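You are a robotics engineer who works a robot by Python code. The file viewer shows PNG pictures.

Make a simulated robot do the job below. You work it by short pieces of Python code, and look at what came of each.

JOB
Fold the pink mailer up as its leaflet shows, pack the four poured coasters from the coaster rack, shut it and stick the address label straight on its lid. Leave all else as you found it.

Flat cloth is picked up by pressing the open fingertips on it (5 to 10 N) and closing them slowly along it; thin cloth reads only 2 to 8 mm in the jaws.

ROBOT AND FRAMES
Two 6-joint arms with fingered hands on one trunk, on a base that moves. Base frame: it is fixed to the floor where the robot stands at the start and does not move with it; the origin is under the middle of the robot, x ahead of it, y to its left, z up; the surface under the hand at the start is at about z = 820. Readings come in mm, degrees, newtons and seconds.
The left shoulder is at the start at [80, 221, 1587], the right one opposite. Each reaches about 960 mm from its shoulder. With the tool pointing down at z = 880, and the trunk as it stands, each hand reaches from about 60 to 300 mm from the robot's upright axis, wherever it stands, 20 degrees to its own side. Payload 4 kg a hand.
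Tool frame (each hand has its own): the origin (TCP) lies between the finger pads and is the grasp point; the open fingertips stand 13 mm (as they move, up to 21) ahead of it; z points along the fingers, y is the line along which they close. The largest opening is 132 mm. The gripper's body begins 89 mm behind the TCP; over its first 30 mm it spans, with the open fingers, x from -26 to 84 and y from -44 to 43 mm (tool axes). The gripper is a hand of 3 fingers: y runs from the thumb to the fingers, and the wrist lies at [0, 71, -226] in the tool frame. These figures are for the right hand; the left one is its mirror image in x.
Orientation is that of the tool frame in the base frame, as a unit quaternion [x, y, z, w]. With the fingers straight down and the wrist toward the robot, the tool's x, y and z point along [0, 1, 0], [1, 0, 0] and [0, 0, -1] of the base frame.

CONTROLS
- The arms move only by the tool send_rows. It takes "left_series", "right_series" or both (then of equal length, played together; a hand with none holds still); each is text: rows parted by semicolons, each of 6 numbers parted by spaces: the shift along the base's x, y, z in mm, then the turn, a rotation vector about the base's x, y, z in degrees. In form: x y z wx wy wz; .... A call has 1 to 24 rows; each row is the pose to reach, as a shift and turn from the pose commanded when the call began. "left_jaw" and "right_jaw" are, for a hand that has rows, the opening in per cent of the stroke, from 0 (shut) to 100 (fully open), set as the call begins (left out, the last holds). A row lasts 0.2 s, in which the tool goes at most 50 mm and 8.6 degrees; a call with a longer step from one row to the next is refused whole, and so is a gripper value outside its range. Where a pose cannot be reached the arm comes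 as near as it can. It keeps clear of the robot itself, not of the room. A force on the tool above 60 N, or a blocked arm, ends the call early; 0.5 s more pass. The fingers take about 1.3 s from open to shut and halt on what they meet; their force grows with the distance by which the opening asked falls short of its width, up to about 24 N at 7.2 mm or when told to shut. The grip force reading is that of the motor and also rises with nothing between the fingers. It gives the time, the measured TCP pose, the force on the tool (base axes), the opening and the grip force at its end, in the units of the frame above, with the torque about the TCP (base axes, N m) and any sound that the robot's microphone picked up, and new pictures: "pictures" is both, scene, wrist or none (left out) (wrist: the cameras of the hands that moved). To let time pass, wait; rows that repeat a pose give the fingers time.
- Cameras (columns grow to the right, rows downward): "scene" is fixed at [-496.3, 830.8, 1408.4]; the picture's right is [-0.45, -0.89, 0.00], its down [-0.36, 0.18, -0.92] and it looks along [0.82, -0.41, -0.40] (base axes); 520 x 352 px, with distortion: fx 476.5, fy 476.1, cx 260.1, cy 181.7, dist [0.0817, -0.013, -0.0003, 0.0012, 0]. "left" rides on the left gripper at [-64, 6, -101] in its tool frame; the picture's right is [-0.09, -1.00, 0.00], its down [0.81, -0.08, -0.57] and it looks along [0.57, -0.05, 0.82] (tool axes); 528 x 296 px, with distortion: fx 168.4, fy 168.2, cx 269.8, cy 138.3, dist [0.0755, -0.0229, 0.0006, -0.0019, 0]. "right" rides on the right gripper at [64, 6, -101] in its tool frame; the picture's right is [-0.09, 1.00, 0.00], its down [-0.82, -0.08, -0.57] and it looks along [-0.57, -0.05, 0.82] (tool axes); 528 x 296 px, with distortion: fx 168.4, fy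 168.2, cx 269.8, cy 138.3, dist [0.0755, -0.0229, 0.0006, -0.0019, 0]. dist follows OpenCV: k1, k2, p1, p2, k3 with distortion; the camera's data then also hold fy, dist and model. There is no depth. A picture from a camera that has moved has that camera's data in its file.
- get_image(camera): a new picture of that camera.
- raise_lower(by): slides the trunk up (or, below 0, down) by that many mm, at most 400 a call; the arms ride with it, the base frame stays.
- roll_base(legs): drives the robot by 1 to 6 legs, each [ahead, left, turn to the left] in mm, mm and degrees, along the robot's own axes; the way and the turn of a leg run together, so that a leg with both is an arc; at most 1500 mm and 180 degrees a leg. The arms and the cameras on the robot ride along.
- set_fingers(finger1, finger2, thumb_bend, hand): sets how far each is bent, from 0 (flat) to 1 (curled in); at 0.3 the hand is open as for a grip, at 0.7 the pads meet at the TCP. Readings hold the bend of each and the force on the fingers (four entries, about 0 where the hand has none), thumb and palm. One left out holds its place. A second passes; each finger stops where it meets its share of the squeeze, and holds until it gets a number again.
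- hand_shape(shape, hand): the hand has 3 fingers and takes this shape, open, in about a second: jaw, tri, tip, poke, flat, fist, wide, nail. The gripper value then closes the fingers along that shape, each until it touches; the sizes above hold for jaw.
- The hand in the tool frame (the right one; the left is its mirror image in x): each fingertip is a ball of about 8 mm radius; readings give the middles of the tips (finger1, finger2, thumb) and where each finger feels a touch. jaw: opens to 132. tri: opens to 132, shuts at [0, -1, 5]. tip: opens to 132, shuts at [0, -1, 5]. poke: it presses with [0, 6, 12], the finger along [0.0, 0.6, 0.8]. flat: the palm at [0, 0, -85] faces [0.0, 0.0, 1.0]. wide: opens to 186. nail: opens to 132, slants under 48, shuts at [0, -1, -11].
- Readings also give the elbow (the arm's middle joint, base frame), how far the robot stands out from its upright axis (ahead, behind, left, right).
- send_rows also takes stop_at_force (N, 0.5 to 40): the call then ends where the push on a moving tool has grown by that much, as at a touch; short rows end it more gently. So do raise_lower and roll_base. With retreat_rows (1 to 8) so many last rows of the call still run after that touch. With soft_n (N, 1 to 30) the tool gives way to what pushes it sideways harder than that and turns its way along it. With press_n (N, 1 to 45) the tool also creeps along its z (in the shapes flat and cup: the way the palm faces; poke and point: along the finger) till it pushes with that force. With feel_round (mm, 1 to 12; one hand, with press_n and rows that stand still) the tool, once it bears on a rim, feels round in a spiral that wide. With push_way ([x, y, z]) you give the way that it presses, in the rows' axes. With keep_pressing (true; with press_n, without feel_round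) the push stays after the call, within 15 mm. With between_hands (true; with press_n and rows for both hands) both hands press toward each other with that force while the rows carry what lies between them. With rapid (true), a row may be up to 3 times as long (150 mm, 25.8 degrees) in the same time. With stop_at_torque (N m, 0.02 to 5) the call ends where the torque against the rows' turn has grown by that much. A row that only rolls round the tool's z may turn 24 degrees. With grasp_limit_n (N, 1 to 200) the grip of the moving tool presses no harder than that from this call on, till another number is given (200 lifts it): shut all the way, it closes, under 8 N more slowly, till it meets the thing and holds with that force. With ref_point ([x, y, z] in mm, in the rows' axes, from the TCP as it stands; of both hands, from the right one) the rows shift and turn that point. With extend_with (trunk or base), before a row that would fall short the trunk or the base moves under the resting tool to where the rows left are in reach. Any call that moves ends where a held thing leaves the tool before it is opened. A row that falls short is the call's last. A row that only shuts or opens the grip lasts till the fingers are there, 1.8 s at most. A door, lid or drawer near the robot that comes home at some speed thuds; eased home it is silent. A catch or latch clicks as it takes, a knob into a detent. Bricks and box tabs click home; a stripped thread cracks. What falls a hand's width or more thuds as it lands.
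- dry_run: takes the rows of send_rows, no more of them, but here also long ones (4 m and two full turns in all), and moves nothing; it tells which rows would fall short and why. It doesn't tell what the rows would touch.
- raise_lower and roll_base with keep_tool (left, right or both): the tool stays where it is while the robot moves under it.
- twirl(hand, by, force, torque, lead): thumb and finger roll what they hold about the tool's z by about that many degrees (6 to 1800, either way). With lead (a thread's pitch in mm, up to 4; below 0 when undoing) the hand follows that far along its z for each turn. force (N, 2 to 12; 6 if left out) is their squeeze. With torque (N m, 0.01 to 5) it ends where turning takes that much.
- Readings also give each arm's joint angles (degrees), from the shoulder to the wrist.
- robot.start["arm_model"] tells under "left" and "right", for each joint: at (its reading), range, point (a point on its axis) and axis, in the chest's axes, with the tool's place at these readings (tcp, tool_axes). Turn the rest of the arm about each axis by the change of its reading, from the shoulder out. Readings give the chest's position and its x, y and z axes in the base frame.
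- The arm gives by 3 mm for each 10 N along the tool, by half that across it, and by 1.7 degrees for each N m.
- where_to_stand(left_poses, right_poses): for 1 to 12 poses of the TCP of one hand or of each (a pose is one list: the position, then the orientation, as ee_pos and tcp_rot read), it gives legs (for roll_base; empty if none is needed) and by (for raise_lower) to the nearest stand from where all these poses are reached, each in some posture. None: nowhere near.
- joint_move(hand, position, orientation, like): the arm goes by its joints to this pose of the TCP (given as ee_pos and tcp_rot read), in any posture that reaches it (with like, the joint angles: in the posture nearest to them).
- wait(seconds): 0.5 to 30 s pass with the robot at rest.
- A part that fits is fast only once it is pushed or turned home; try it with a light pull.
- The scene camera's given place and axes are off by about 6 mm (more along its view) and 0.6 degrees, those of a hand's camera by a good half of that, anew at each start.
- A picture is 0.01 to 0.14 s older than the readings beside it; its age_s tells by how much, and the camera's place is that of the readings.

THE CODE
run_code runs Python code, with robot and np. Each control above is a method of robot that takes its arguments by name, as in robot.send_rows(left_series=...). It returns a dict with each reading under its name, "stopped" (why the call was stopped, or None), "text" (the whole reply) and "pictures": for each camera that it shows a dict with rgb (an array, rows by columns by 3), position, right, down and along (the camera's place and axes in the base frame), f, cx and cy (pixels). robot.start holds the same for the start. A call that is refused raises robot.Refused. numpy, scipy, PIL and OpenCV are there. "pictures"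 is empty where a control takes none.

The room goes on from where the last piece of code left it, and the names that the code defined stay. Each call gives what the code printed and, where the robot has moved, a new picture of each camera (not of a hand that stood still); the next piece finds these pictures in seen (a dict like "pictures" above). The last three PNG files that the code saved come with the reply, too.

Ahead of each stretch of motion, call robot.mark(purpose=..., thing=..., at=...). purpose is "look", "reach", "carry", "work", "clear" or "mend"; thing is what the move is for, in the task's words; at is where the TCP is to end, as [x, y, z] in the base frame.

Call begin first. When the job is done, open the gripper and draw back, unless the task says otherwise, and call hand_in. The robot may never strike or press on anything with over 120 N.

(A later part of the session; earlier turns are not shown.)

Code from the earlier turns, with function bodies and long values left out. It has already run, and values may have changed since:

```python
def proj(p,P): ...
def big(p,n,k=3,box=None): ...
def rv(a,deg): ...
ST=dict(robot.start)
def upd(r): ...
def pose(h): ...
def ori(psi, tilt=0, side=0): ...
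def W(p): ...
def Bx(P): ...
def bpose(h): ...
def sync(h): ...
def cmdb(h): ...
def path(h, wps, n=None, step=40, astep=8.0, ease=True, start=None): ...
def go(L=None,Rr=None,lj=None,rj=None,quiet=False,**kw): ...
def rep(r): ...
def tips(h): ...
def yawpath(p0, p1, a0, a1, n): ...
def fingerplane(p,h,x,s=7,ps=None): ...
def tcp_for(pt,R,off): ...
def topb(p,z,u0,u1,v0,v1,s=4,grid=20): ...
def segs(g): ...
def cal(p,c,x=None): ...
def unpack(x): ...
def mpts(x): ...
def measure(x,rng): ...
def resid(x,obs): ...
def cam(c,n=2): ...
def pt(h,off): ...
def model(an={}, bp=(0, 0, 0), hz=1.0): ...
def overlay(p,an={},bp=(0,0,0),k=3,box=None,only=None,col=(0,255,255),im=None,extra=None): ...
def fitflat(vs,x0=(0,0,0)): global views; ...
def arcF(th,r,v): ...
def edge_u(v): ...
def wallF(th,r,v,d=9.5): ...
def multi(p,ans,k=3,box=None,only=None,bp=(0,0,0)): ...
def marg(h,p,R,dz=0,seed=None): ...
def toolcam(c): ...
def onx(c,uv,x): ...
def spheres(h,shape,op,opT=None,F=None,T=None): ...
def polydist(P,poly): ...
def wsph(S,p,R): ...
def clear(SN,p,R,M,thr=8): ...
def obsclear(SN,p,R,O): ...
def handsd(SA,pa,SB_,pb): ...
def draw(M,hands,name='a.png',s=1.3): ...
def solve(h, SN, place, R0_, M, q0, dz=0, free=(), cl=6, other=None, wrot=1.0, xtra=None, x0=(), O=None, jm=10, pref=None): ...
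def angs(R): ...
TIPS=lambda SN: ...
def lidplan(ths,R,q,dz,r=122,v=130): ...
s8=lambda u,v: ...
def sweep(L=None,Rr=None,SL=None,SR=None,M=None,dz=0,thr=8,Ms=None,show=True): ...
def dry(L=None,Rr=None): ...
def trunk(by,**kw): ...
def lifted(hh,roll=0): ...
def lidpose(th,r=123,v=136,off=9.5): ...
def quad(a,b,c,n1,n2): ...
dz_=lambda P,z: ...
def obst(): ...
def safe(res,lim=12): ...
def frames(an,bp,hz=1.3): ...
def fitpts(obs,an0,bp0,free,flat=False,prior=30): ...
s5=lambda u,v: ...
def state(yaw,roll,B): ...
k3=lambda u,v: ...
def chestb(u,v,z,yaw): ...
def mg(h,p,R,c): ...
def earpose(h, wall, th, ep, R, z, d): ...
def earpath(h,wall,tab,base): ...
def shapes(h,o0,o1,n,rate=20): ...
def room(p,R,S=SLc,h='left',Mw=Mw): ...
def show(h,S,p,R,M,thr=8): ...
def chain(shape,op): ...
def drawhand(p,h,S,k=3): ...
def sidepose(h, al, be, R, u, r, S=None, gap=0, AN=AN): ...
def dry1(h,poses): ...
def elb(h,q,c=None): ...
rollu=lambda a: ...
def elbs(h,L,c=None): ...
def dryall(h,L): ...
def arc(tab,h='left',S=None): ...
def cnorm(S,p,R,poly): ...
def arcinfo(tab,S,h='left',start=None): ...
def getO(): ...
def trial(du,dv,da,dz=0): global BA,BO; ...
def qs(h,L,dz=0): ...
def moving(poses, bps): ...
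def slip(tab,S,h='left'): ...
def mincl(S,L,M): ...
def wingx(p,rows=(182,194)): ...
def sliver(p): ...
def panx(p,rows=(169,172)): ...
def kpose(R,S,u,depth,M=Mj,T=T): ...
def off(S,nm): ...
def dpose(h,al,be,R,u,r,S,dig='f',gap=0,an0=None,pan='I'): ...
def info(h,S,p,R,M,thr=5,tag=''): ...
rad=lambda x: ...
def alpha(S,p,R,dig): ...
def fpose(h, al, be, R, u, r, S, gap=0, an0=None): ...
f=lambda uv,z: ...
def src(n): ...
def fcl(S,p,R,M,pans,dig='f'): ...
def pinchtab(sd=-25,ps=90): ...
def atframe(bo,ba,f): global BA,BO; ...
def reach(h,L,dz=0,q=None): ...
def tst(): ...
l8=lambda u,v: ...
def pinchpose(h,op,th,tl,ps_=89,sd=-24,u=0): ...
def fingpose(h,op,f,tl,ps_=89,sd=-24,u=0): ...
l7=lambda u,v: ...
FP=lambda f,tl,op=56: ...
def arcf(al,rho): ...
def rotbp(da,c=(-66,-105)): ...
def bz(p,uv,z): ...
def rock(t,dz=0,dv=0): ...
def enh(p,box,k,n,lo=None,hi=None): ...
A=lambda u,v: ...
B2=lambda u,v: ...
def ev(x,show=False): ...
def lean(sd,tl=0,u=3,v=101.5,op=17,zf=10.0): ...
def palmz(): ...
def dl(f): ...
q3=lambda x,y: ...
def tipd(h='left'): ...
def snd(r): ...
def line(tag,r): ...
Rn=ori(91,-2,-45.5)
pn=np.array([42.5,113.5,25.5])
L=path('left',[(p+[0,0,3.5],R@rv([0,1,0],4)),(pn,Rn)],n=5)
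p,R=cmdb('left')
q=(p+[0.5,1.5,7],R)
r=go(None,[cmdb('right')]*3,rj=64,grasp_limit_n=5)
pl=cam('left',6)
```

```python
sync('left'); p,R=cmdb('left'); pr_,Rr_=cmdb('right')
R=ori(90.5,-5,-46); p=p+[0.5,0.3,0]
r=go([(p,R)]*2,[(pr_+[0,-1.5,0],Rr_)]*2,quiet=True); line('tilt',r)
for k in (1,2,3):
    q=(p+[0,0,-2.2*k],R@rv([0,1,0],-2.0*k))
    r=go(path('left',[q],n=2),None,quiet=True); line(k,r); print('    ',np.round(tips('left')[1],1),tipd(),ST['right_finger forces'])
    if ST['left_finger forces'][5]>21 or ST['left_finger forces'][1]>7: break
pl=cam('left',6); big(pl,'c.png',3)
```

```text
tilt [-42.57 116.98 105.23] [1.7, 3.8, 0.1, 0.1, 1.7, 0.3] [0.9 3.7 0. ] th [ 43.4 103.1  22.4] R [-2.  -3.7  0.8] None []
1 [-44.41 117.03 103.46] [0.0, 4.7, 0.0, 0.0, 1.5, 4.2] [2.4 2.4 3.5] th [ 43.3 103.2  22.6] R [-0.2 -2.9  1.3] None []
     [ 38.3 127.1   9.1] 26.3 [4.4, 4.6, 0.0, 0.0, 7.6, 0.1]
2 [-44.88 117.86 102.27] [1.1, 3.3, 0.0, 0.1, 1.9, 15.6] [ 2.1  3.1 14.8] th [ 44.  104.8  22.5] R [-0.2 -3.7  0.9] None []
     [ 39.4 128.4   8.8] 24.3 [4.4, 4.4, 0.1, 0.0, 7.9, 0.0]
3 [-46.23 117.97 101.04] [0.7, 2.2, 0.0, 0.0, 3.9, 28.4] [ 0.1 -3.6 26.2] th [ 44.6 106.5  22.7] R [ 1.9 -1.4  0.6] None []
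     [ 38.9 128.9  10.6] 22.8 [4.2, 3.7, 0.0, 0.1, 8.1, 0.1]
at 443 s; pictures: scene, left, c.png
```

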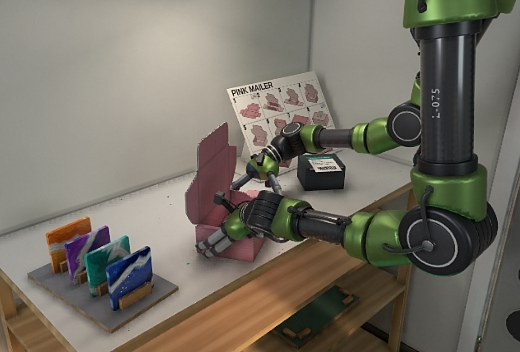

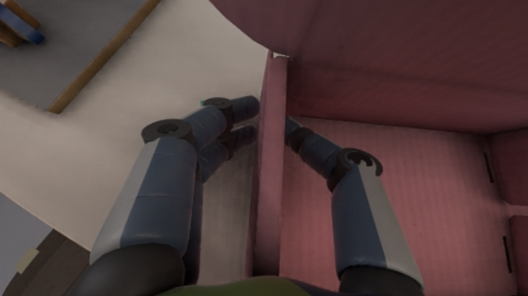

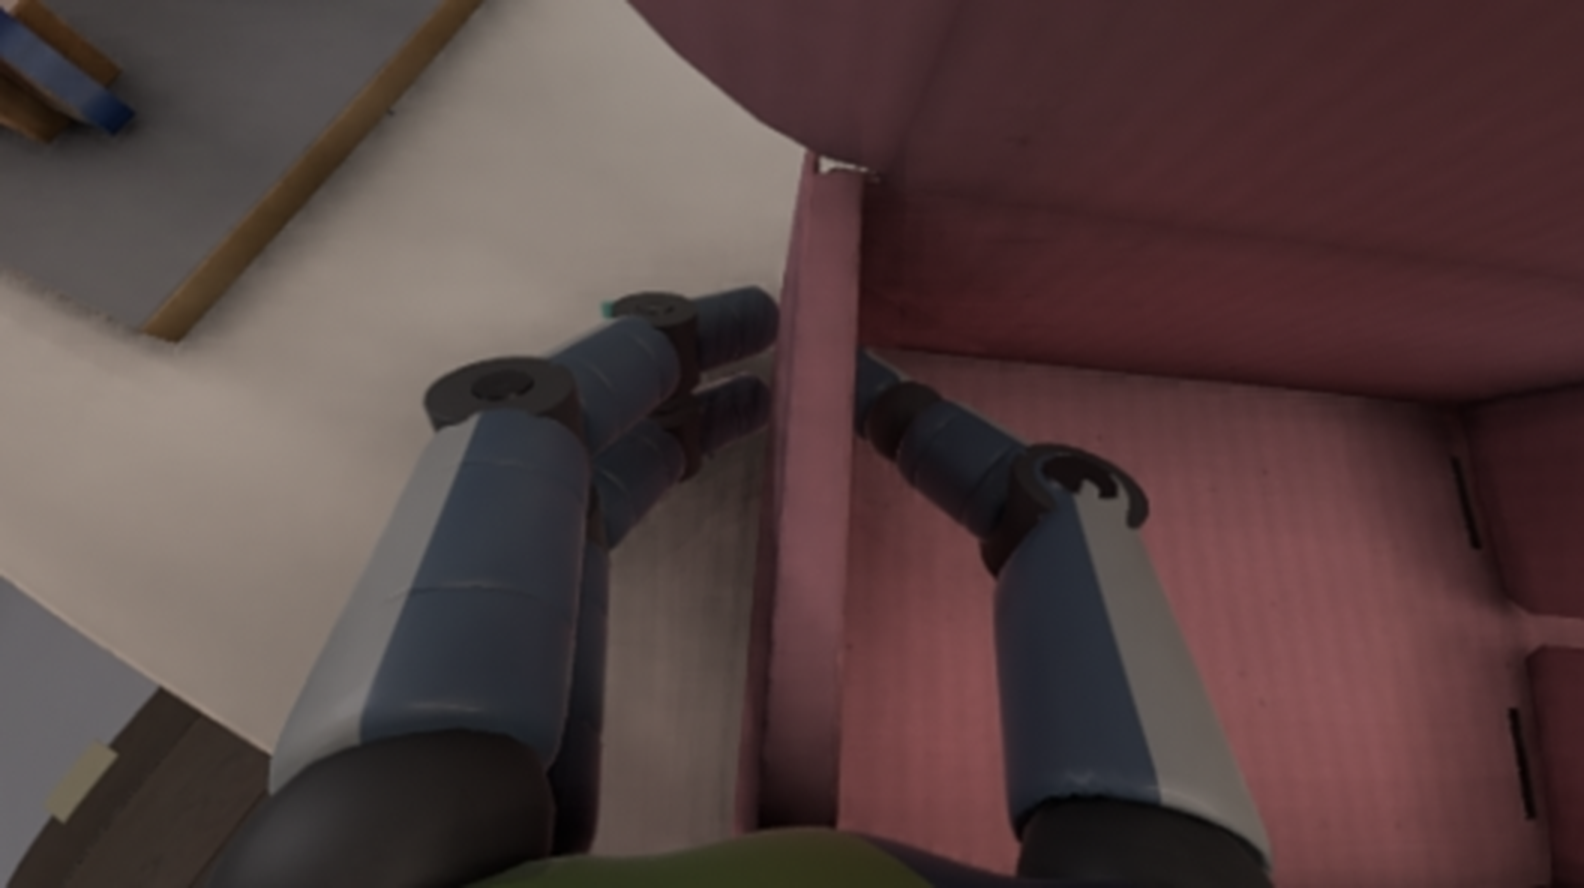

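```python
pl=cam('left',12); enh(pl,(250,30,310,80),16,'a.png')
pr=cam('right',8); enh(pr,(240,95,300,165),14,'b.png')
print(ST['left_fingertips'],ST['left_bend'],ST['left_touch'],angs(bpose('left')[1]))
p,R=bpose('left'); print([np.round(p+R@np.array(t),1) for t in ST['left_touch'] if t is not None])
```

```text
[[-13.0, 15.1, 4.9], [11.8, 15.9, 5.1], [0.1, -7.3, 2.3]] [0.66, 0.65, 0.69] [[-10.9, 8.2, 4.0], [12.9, 9.0, 6.1], [0.4, -0.8, 2.3]] [90, -4, -49]
[array([ 53. , 122.4,  28.9]), array([ 39. , 121.9,   9.5]), array([ 44.4, 112.9,  22. ])]
at 443 s; pictures: a.png, b.png
```

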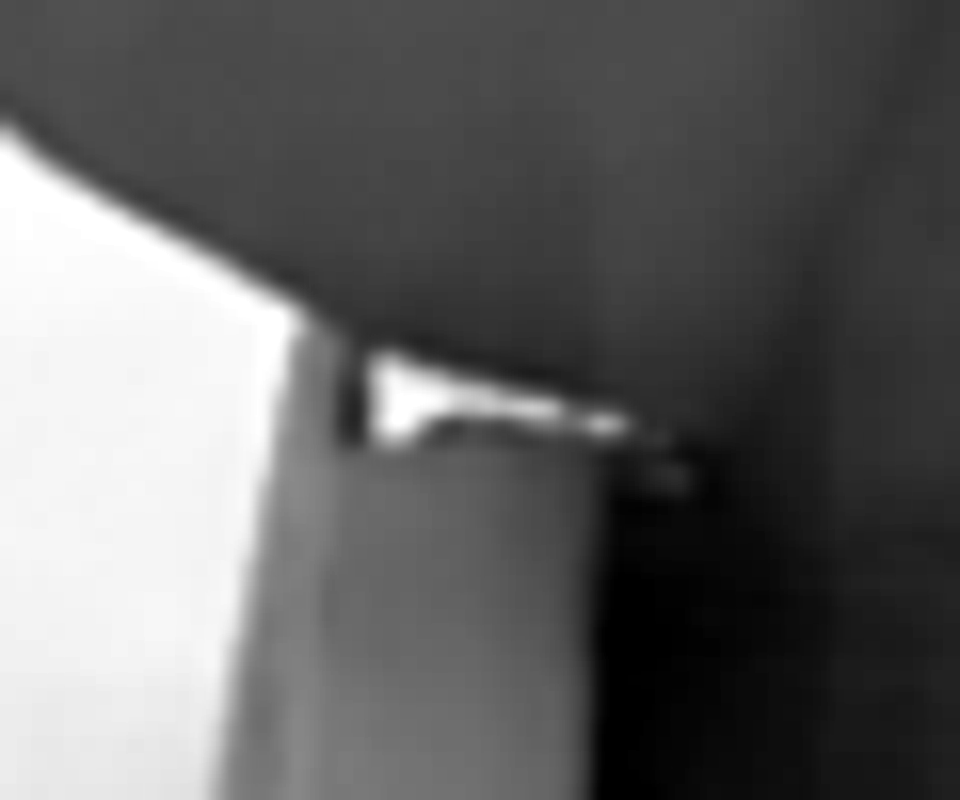

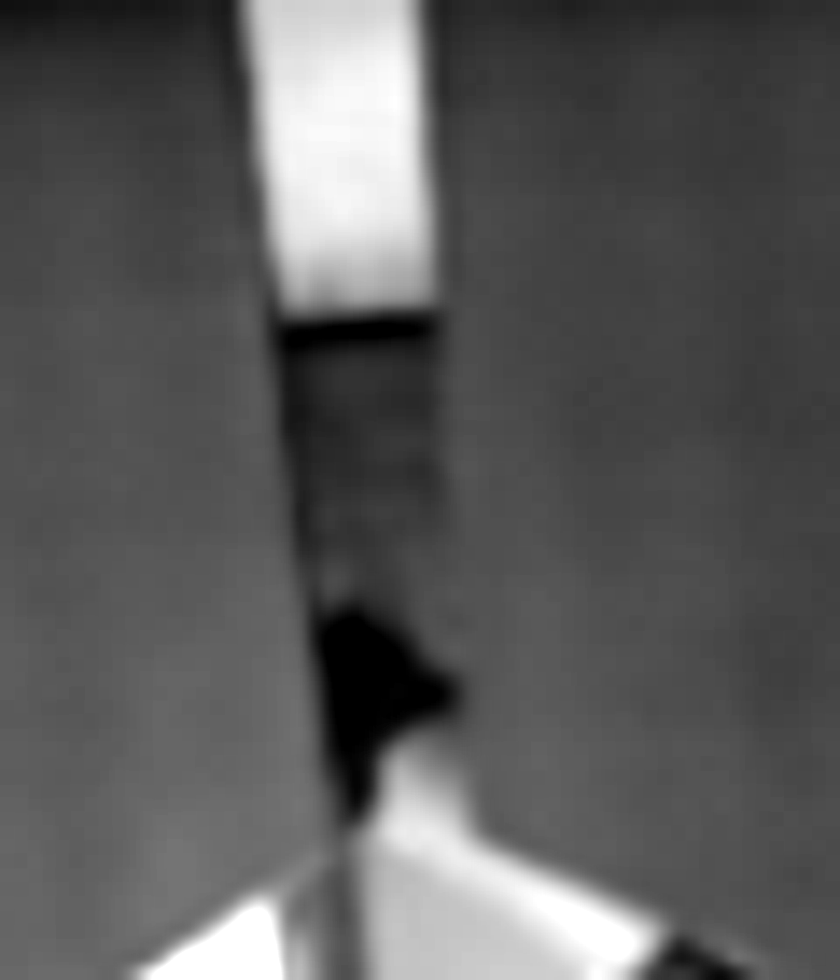

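```python
r=robot.set_fingers(thumb_bend=0.62,hand='left'); upd(r); line('open',r); print(tipd(),ST['left_touch'])
pl=cam('left',8); enh(pl,(250,30,310,80),16,'a.png'); big(pl,'c.png',3)
```

```text
open [-47.42 118.49 100.74] [0.4, 1.9, 0.0, 0.0, 0.0, 25.5] [ 0.   1.  25.9] th [45.4 94.9 23.9] R [-1.1 -3.3  0.9] None []
35.1 [[-11.0, 7.4, 4.4], [12.3, 7.8, 5.7], None]
at 444 s; pictures: scene, left, a.png, c.png
```

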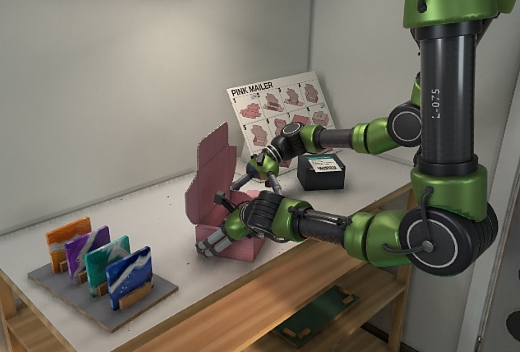

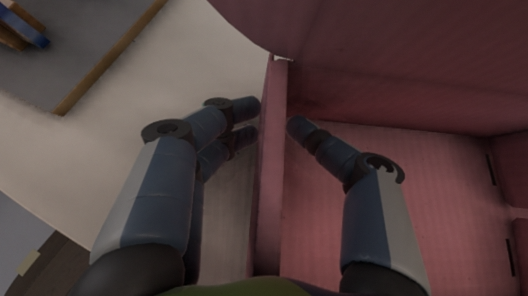

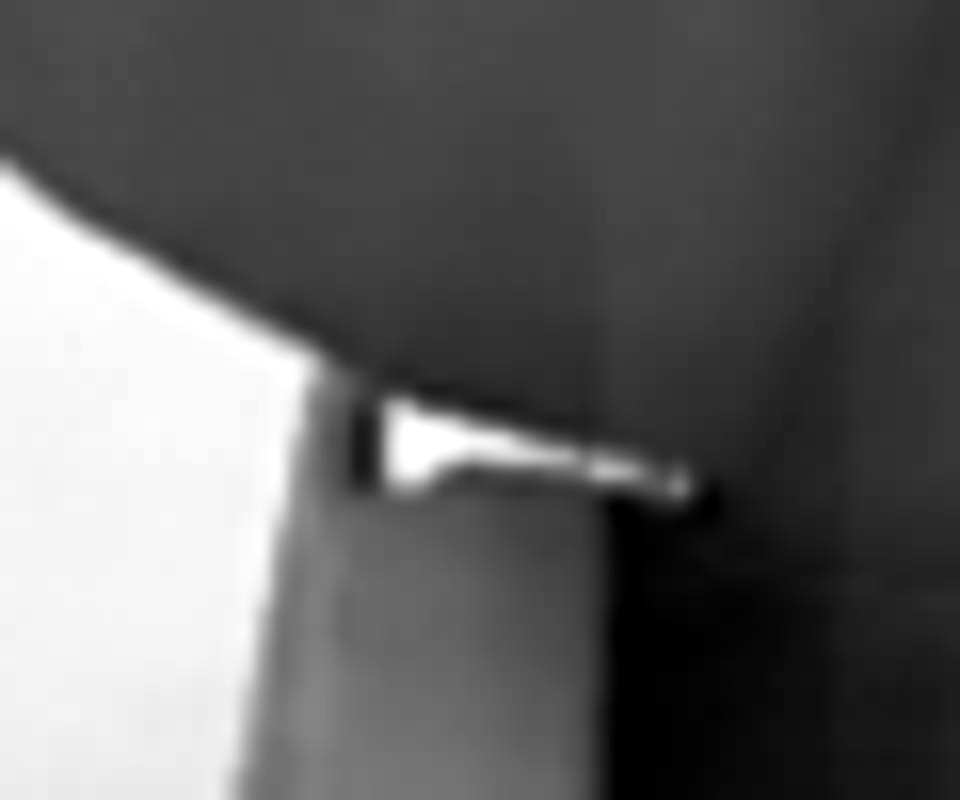

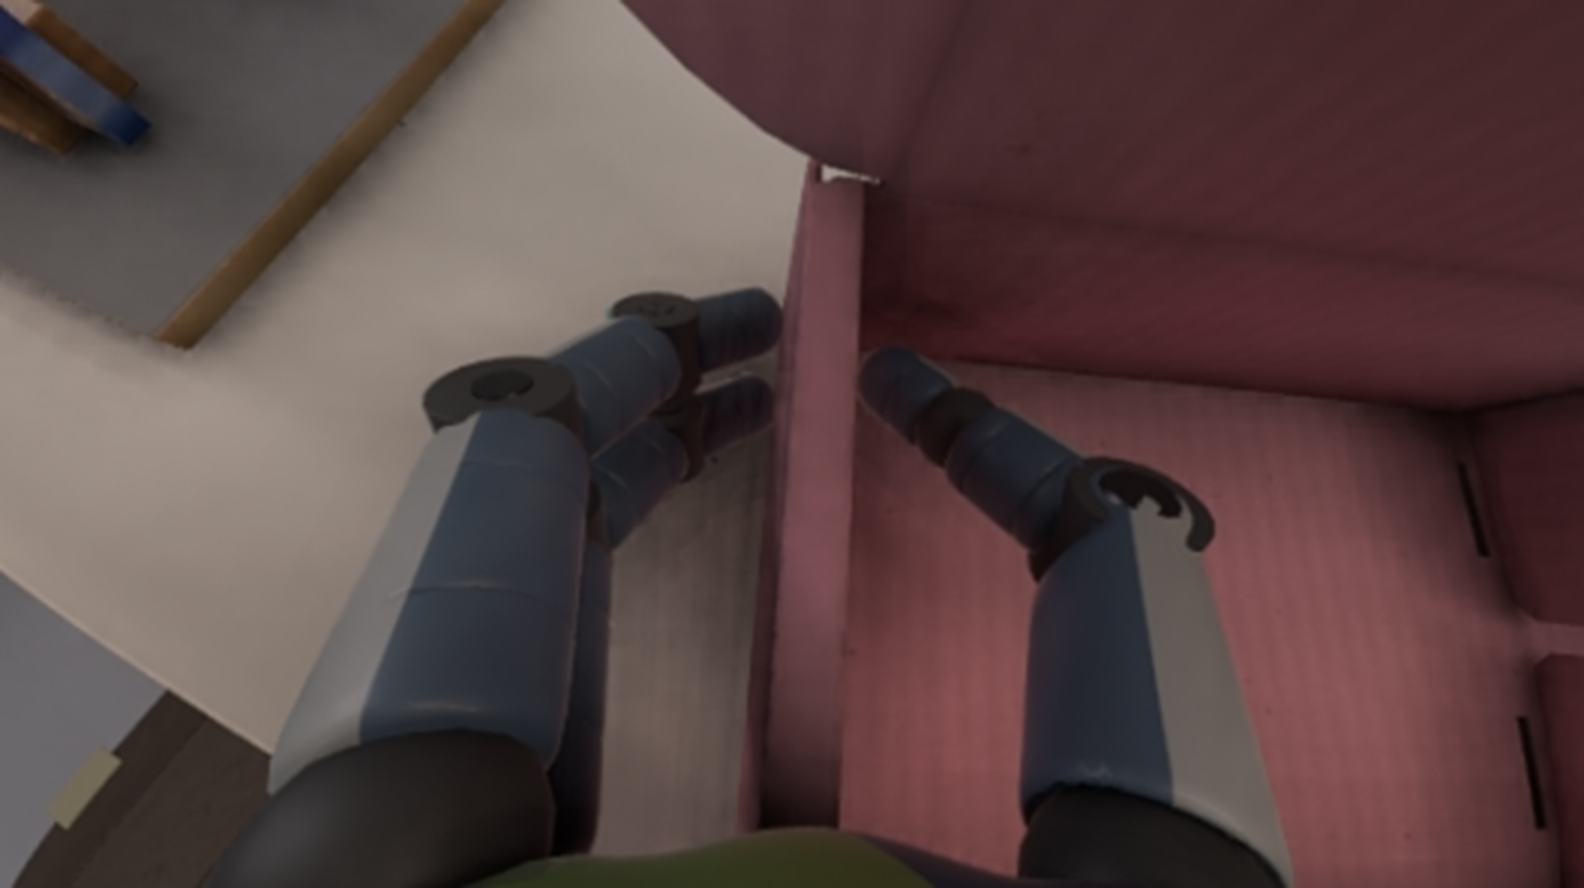

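```python
def thick():
    p,R=bpose('left'); return [None if t is None else np.round(p+R@np.array(t),1).tolist() for t in ST.get('left_touch',[])]
r=robot.set_fingers(thumb_bend=0.80,hand='left'); upd(r); line('push',r); print(tipd(),thick(),ST['left_bend'])
pl=cam('left',8); enh(pl,(250,30,310,80),16,'a.png'); big(pl,'c.png',3)
```

```text
push [-46.41 117.81 101.02] [3.0, 5.3, 0.0, 0.1, 14.5, 23.9] [ 4.7 -0.5 26.2] th [ 43.9 106.9  24.1] R [ 0.2 -3.3  0.6] None []
22.4 [[53.4, 122.7, 28.3], [40.3, 122.1, 9.9], [43.8, 113.8, 23.8]] [0.65, 0.64, 0.75]
at 445 s; pictures: scene, left, a.png, c.png
```

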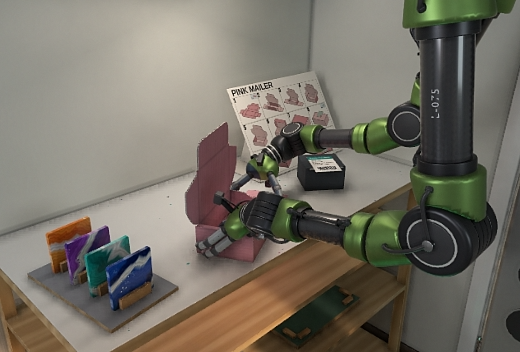

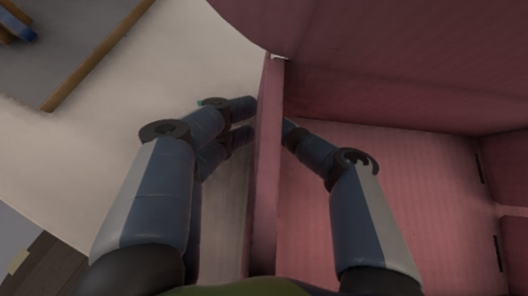

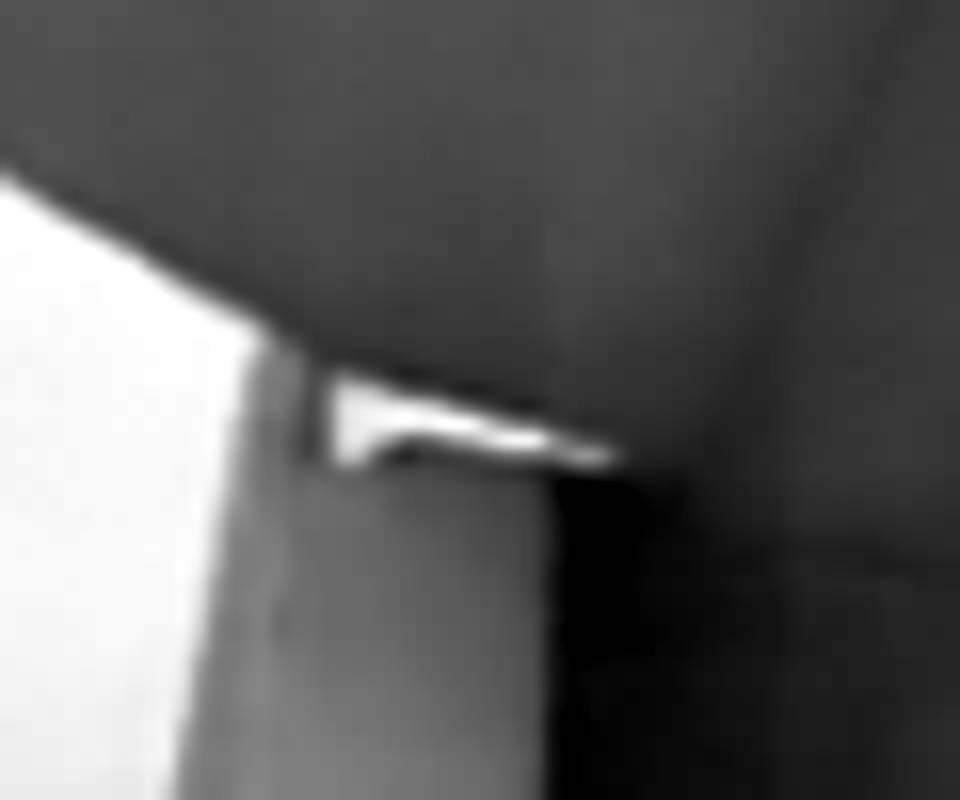

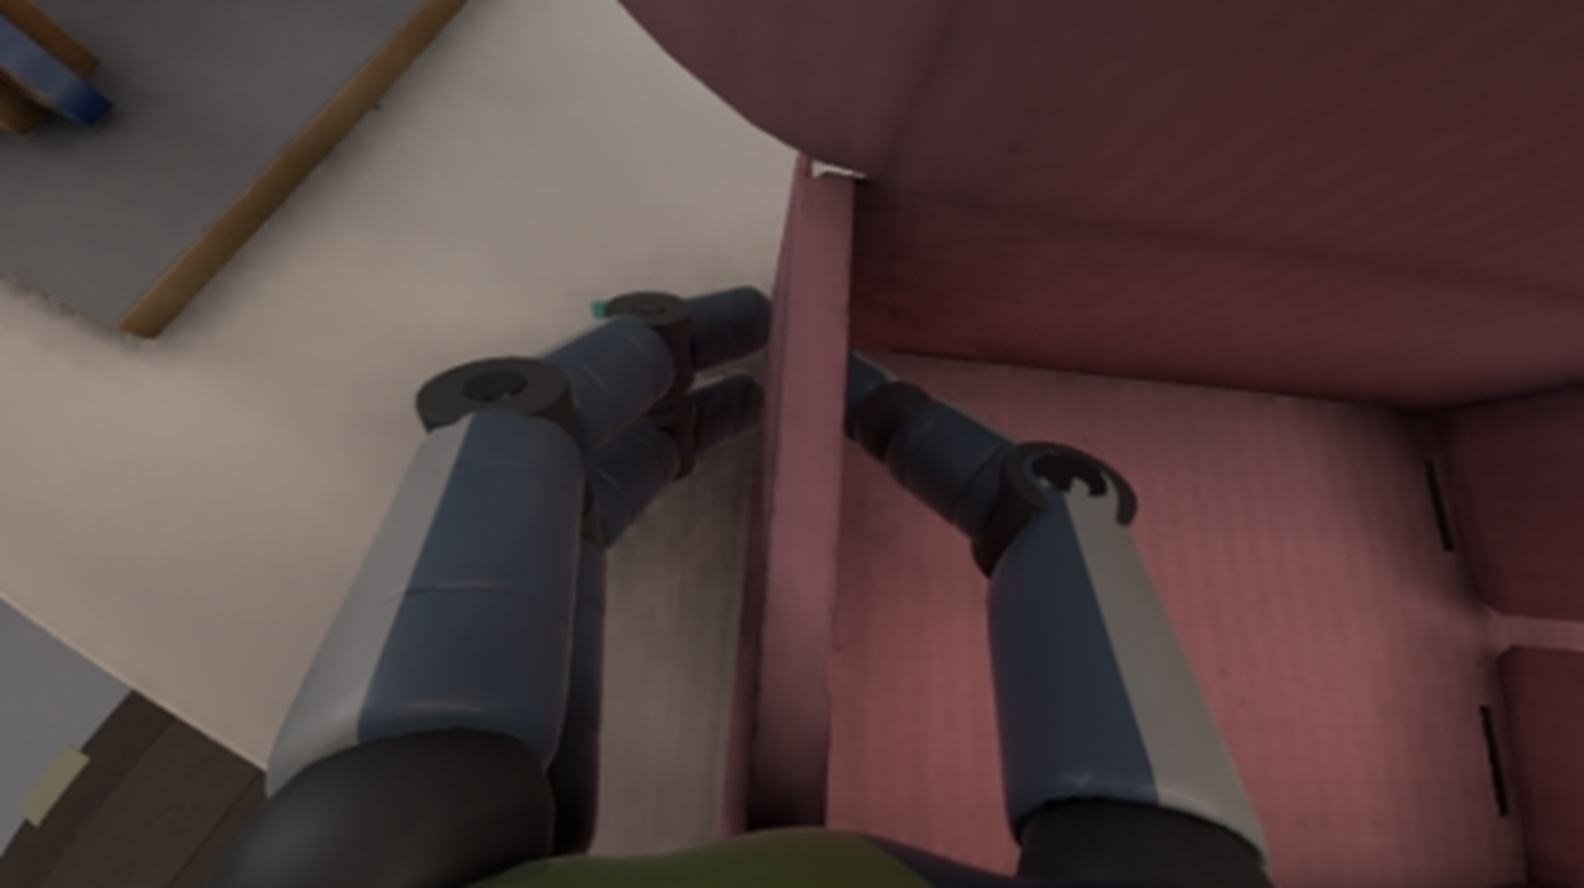

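```python
r=robot.set_fingers(thumb_bend=0.63,hand='left'); upd(r); line('open',r)
p,R=cmdb('left')
q=(p+[0,0,7.5],R@rv([0,1,0],7))
r=go(path('left',[q],n=5)+[q],None,quiet=True); line('lift',r); print(tipd(),thick())
pl=cam('left',8); enh(pl,(250,30,310,80),16,'a.png'); big(pl,'c.png',3)
```

```text
open [-47.63 118.87 100.33] [0.5, 1.8, 0.0, 0.1, 0.0, 25.6] [-0.1  0.4 25.1] th [46.3 91.3 23.7] R [ 0.3 -2.3  1. ] None []
lift [-43.94 116.43 108.56] [2.1, 3.3, 0.1, 0.0, 0.2, 0.0] [ 1.4  5.1 -1.2] th [42.7 88.3 24.2] R [-1.6 -6.2  0. ] None []
39.6 [[51.9, 121.5, 27.9], [36.3, 120.6, 11.0], None]
at 448 s; pictures: scene, left, a.png, c.png
```

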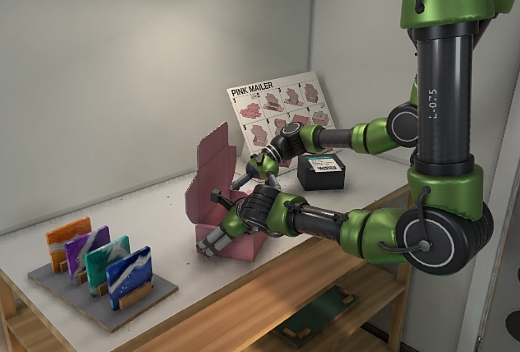

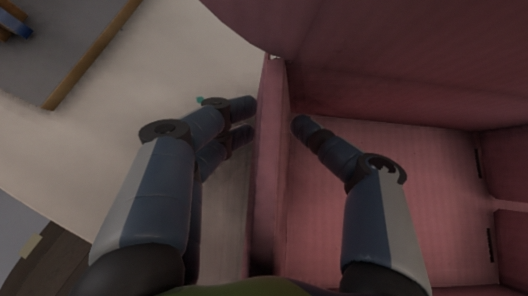

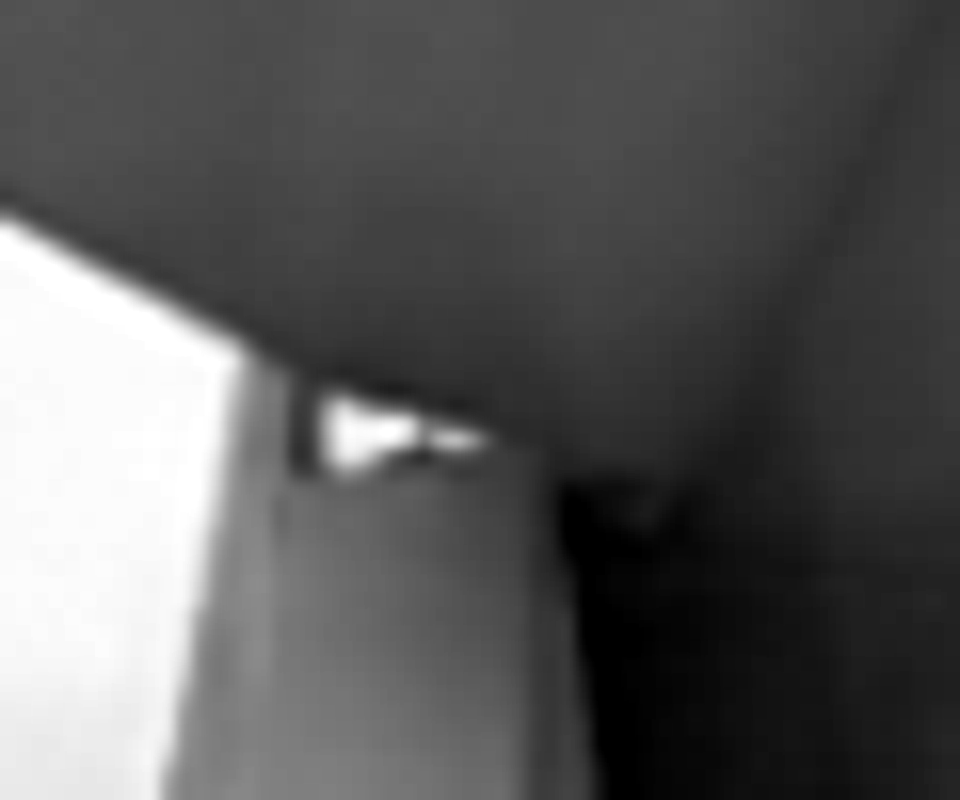

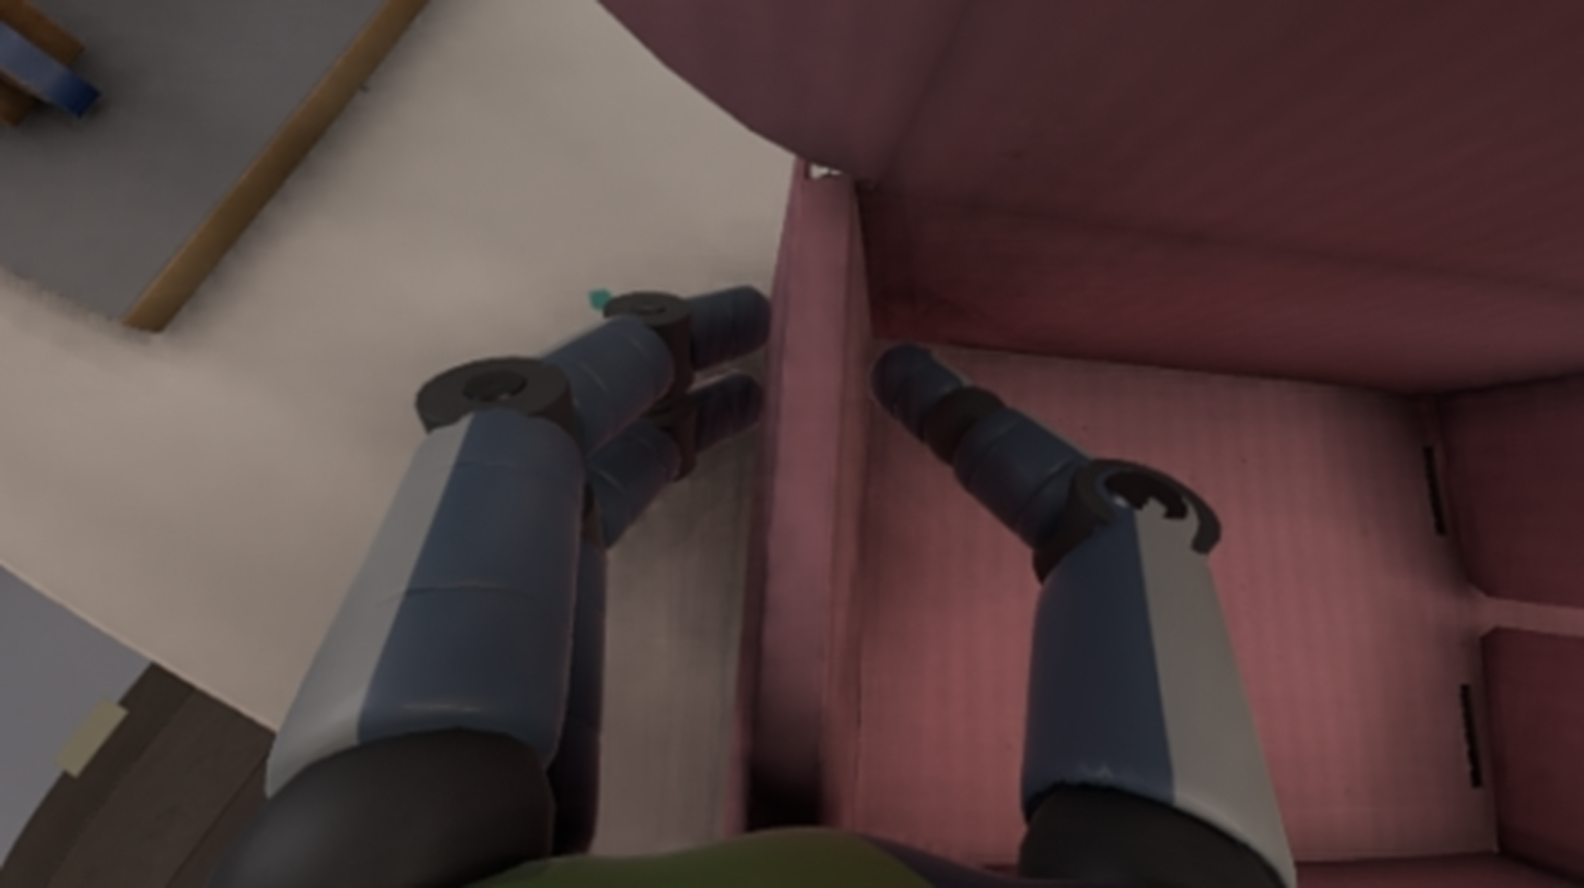

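```python
robot.mark(purpose='work',thing='pink mailer: press left roll down, tabs into slots',at=list(map(float,pose('left')[0])))
r=robot.set_fingers(thumb_bend=0.705,hand='left'); upd(r); line('pinch',r); print(tipd(),thick())
p,R=cmdb('left')
q=(p+[0,0,-7.5],R@rv([0,1,0],-7))
r=go(path('left',[q],n=4)+[q],None,quiet=True); line('press',r); print(tipd(),thick())
pl=cam('left',6); enh(pl,(250,30,310,80),16,'a.png')
```

```text
pinch [-44.08 116.44 108.56] [1.9, 3.1, 0.0, 0.1, 0.2, 0.0] [ 1.3  4.7 -1.7] th [40.6 95.8 25.6] R [-0.9 -4.   0.7] None []
32.8 [[51.8, 121.9, 28.2], [35.6, 120.9, 11.2], None]
press [-46.63 118.53 102.12] [1.7, 3.6, 0.0, 0.1, 9.3, 24.1] [-2.4 -2.4 28.2] th [ 47.9 103.1  21.4] R [ 1.6 -1.4 -0.4] None []
27.2 [[54.5, 124.0, 30.0], [39.5, 124.7, 11.7], [48.9, 110.0, 22.4]]
at 451 s; pictures: scene, left, a.png
```

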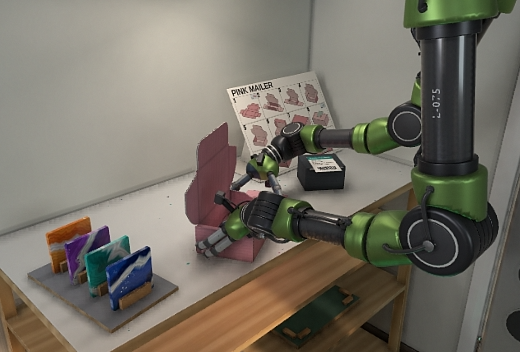

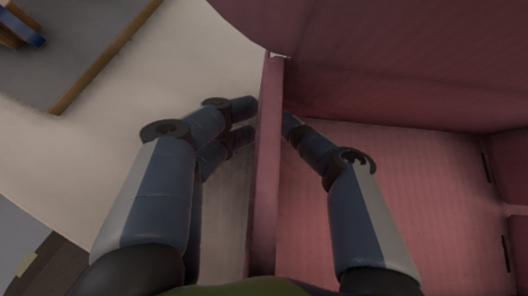

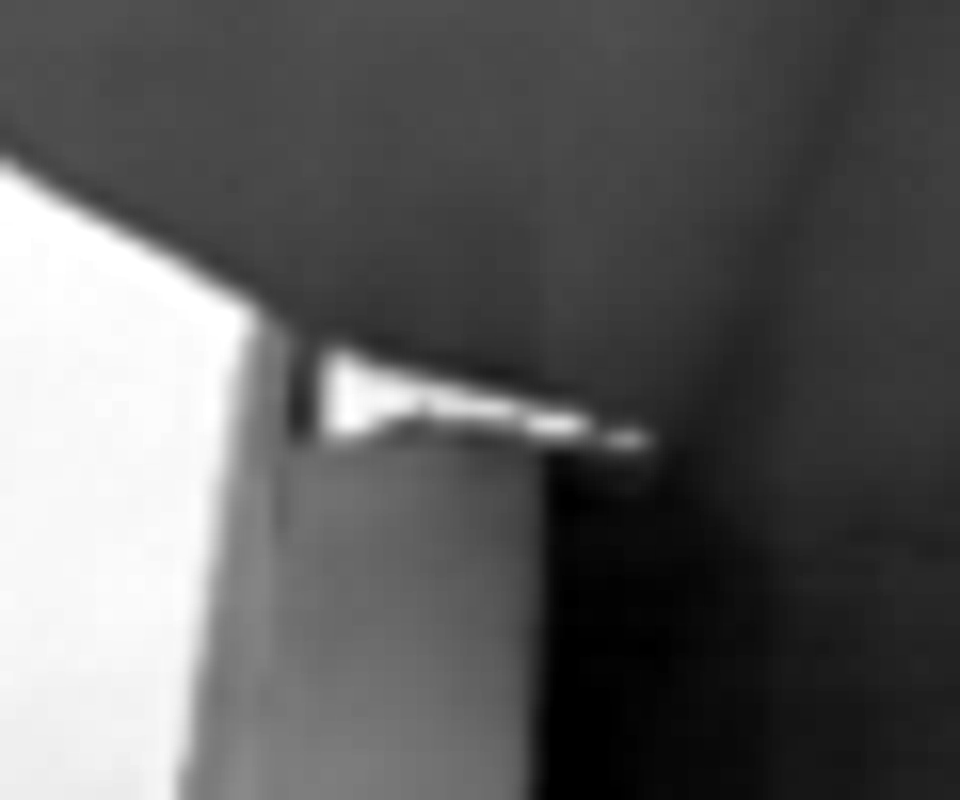

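```python
r=robot.set_fingers(thumb_bend=0.80,hand='left'); upd(r); line('push',r); print(tipd(),thick(),ST['left_bend'])
```

```text
push [-46.29 117.59 101.21] [2.7, 4.7, 0.0, 0.0, 12.3, 25.4] [ 0.8 -1.3 27. ] th [ 47.5 103.1  21.4] R [ 1.4 -2.   1.1] None []
26.1 [[55.1, 123.6, 27.1], [39.4, 122.7, 10.5], [46.1, 109.6, 21.2]] [0.65, 0.64, 0.7]
at 452 s; pictures: scene
```

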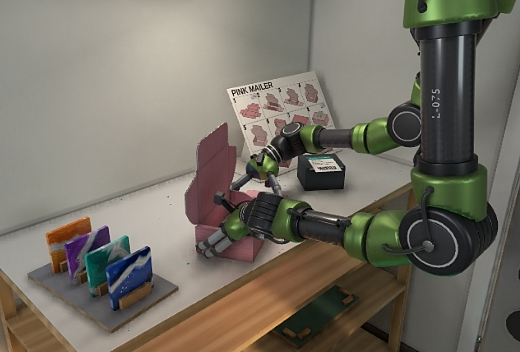

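```python
p,R=cmdb('left'); q0=(p,R)
q=(p+[0,0,2.8],R@rv([0,1,0],2.2))
r=go(path('left',[q],n=3)+[q],None,quiet=True); line('ease',r); print(tipd(),thick(),ST['left_bend'])
```

```text
ease [-46.36 117.86 102.47] [3.2, 5.3, 0.0, 0.0, 10.1, 13.1] [ 2.5  0.8 11.2] th [ 44.4 107.3  23.3] R [ 0.7 -2.4 -0.1] None []
22.4 [[53.5, 123.3, 28.0], [39.2, 124.4, 10.0], [43.5, 113.1, 22.0]] [0.64, 0.63, 0.7]
at 453 s; pictures: scene, left
```

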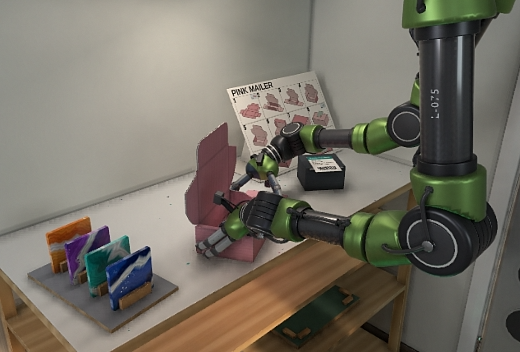

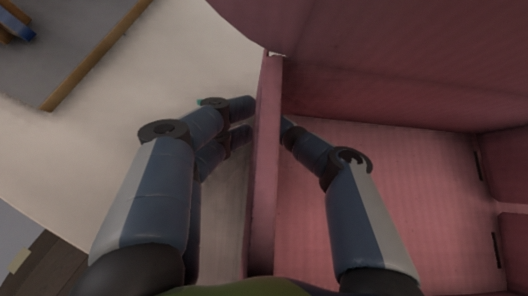

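```python
r=go(path('left',[q0],n=2)+[q0],None,quiet=True); line('press',r); print(tipd(),thick())
if not snd(r):
    r=robot.set_fingers(thumb_bend=0.66,hand='left'); upd(r); line('thumb off',r)
    for k in (0.7,1.4):
        if snd(r): break
        q=(q0[0]+[0,-0.5*k,-2.2*k],q0[1]@rv([0,1,0],-2.0*k))
        r=go(path('left',[q],n=2)+[q],None,quiet=True); line(k,r); print('   ',np.round(tips('left')[1],1))
        if np.linalg.norm(ST['left_force'])>41: break
pl=cam('left',6); enh(pl,(250,30,310,80),16,'a.png')
```

```text
press [-47.36 117.68 100.92] [2.0, 4.1, 0.1, 0.1, 11.9, 25.3] [ 1.3 -4.3 25.2] th [ 43.8 107.7  22.2] R [ 2.7 -2.   0.6] None []
22.1 [[52.7, 123.4, 26.4], [38.3, 122.6, 9.7], [43.6, 113.1, 20.4]]
thumb off [-48.53 118.67 100.61] [0.5, 1.8, 0.0, 0.1, 0.1, 24.8] [-1.4 -2.2 25.1] th [ 44.3 103.2  24.8] R [ 1.  -1.6  1. ] None []
0.7 [-47.38 118.13 100.37] [1.4, 3.2, 0.0, 0.1, 0.0, 32.3] [-2.8  3.1 31.6] th [ 48.2 102.3  26.3] R [ 0.6 -2.8  0.4] None []
    [ 42.6 129.   13.5]
1.4 [-49.37 119.09 101.22] [1.8, 3.5, 0.1, 0.0, 0.1, 40.5] [-1.2  3.2 39.9] th [ 47.8 101.2  29.8] R [-0.4 -4.5  0. ] None []
    [ 43.3 128.6  15.6]
at 457 s; pictures: scene, left, a.png
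```

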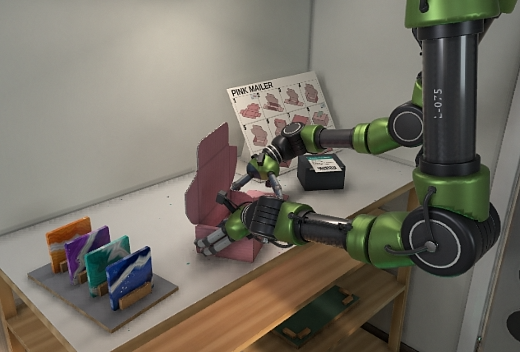

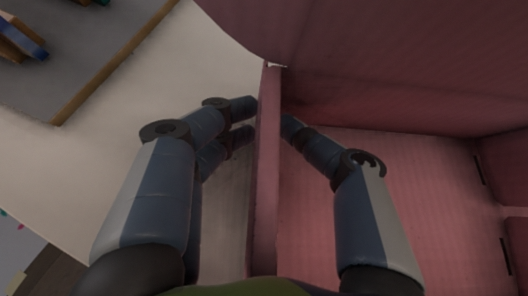

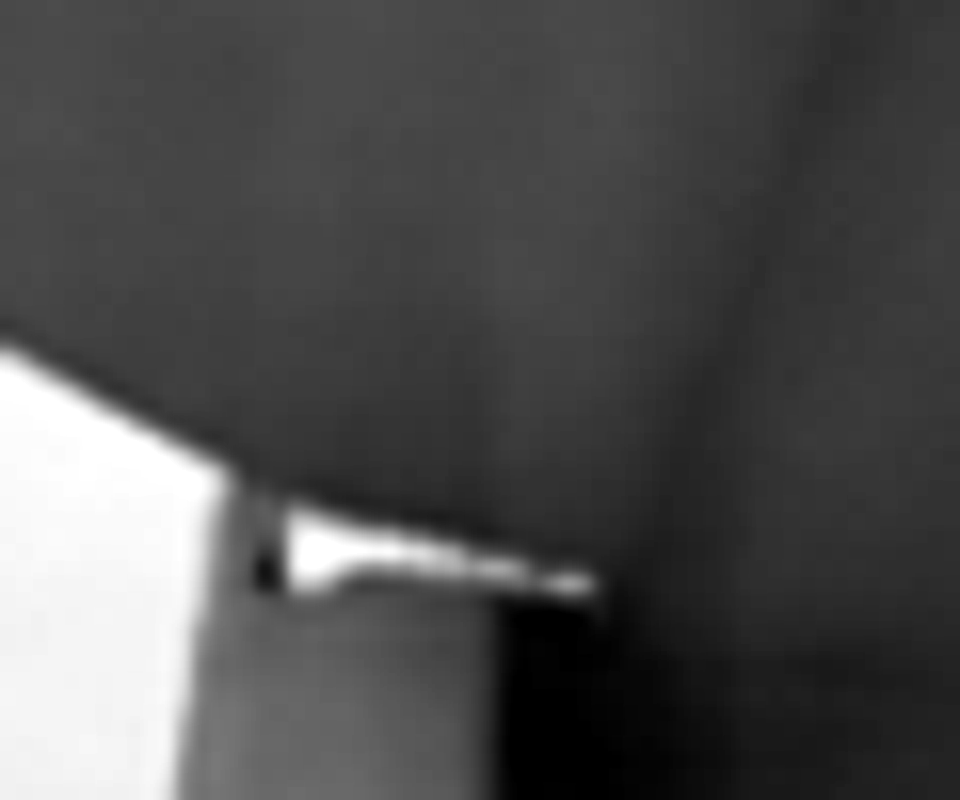

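```python
prP=cam('right',20); plP=cam('left',12)
def band(p,x0,x1,y0,y1):
    g=p['rgb'].astype(float).mean(2)[y0:y1,x0:x1]; return np.round(g.mean(1),1)
print(band(prP,262,269,110,126)); print(band(pr,262,269,110,126))
enh(prP,(245,100,285,135),24,'b.png')
print(np.round(Bx(prP['position']),1))
for z in (2.6,3.2,5.8,8): print(z,proj(prP,W([0,113,z])))
```

```text
[139.8 136.  129.6 123.5 117.4 112.4 100.6  66.6  41.6  51.1  60.1  63.7
  65.   65.7  65.6  66.7]
[141.8 137.9 131.7 124.5 118.1 112.7 101.4  69.6  41.8  50.5  59.9  63.9
  64.1  62.9  62.3  62.7]
[  -8.1 -205.3   37.1]
2.6 [271.623222   116.43649334]
3.2 [271.65216483 116.75468525]
5.8 [271.77752159 118.132878  ]
8 [271.88351586 119.29825231]
at 457 s; pictures: b.png
```

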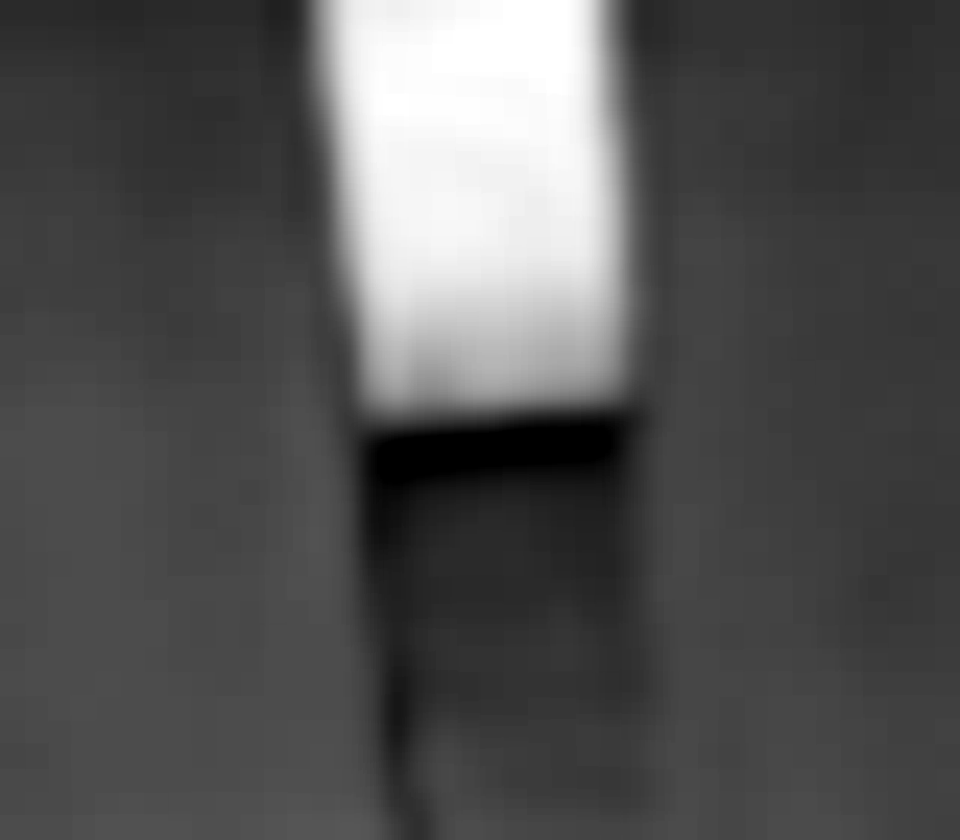

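```python
def gap(tag):
    p=cam('right',16); GP[tag]=p
    g=p['rgb'].astype(float).mean(2)[111:125,263:268].mean(1); print(tag,np.round(g/g[-3:].mean()*64,1))
GP={'A':prP}
g=prP['rgb'].astype(float).mean(2)[111:125,263:268].mean(1); print('A',np.round(g/g[-3:].mean()*64,1))
r=go(path('left',[q0],n=3),None,quiet=True); line('25',r)
r=robot.set_fingers(thumb_bend=0.745,hand='left'); upd(r); line('thumb',r); print(tipd(),thick()); gap('A2')
q1=(q0[0]+[0,0,5.5],q0[1]@rv([0,1,0],4.8))
r=go(path('left',[q1],n=4)+[q1],None,quiet=True); line('off',r); print(tipd(),thick()); gap('B')
pl=cam('left',8); enh(pl,(250,30,310,80),16,'a.png'); enh(GP['B'],(245,100,285,135),24,'b.png')
```

```text
A [132.3 126.2 120.5 114.8 110.5  99.   64.8  39.7  49.9  58.9  62.6  63.7
  64.3  63.9]
25 [-48.   119.41 102.1 ] [0.5, 1.7, 0.1, 0.0, 0.2, 23.8] [-1.6 -1.5 26.4] th [ 46.3 104.5  26.2] R [ 0.1 -2.1  0.5] None []
thumb [-46.96 118.72 102.24] [3.2, 5.6, 0.0, 0.1, 16.0, 22.4] [ 3.2 -1.6 26.8] th [ 45.9 109.1  24.1] R [ 0.1 -1.2  0.7] None []
20.4 [[54.0, 123.8, 30.6], [40.4, 122.7, 12.4], [44.7, 114.7, 25.0]]
A2 [143.8 137.7 131.7 125.6 121.3 110.5  77.7  43.9  50.2  60.2  64.4  64.9
  63.8  63.3]
off [-44.39 118.9  104.12] [2.2, 4.1, 0.0, 0.1, 1.7, 0.4] [2.5 5.4 2.9] th [ 43.1 106.3  24.3] R [-1.1 -3.   0.6] None []
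23.7 [[53.6, 123.5, 27.6], [39.0, 123.7, 10.6], [43.0, 114.4, 24.1]]
B [134.6 128.8 122.2 115.8 110.  100.8  74.3  42.2  46.2  57.9  61.8  63.3
  64.4  64.3]
at 460 s; pictures: scene, left, a.png, b.png
```

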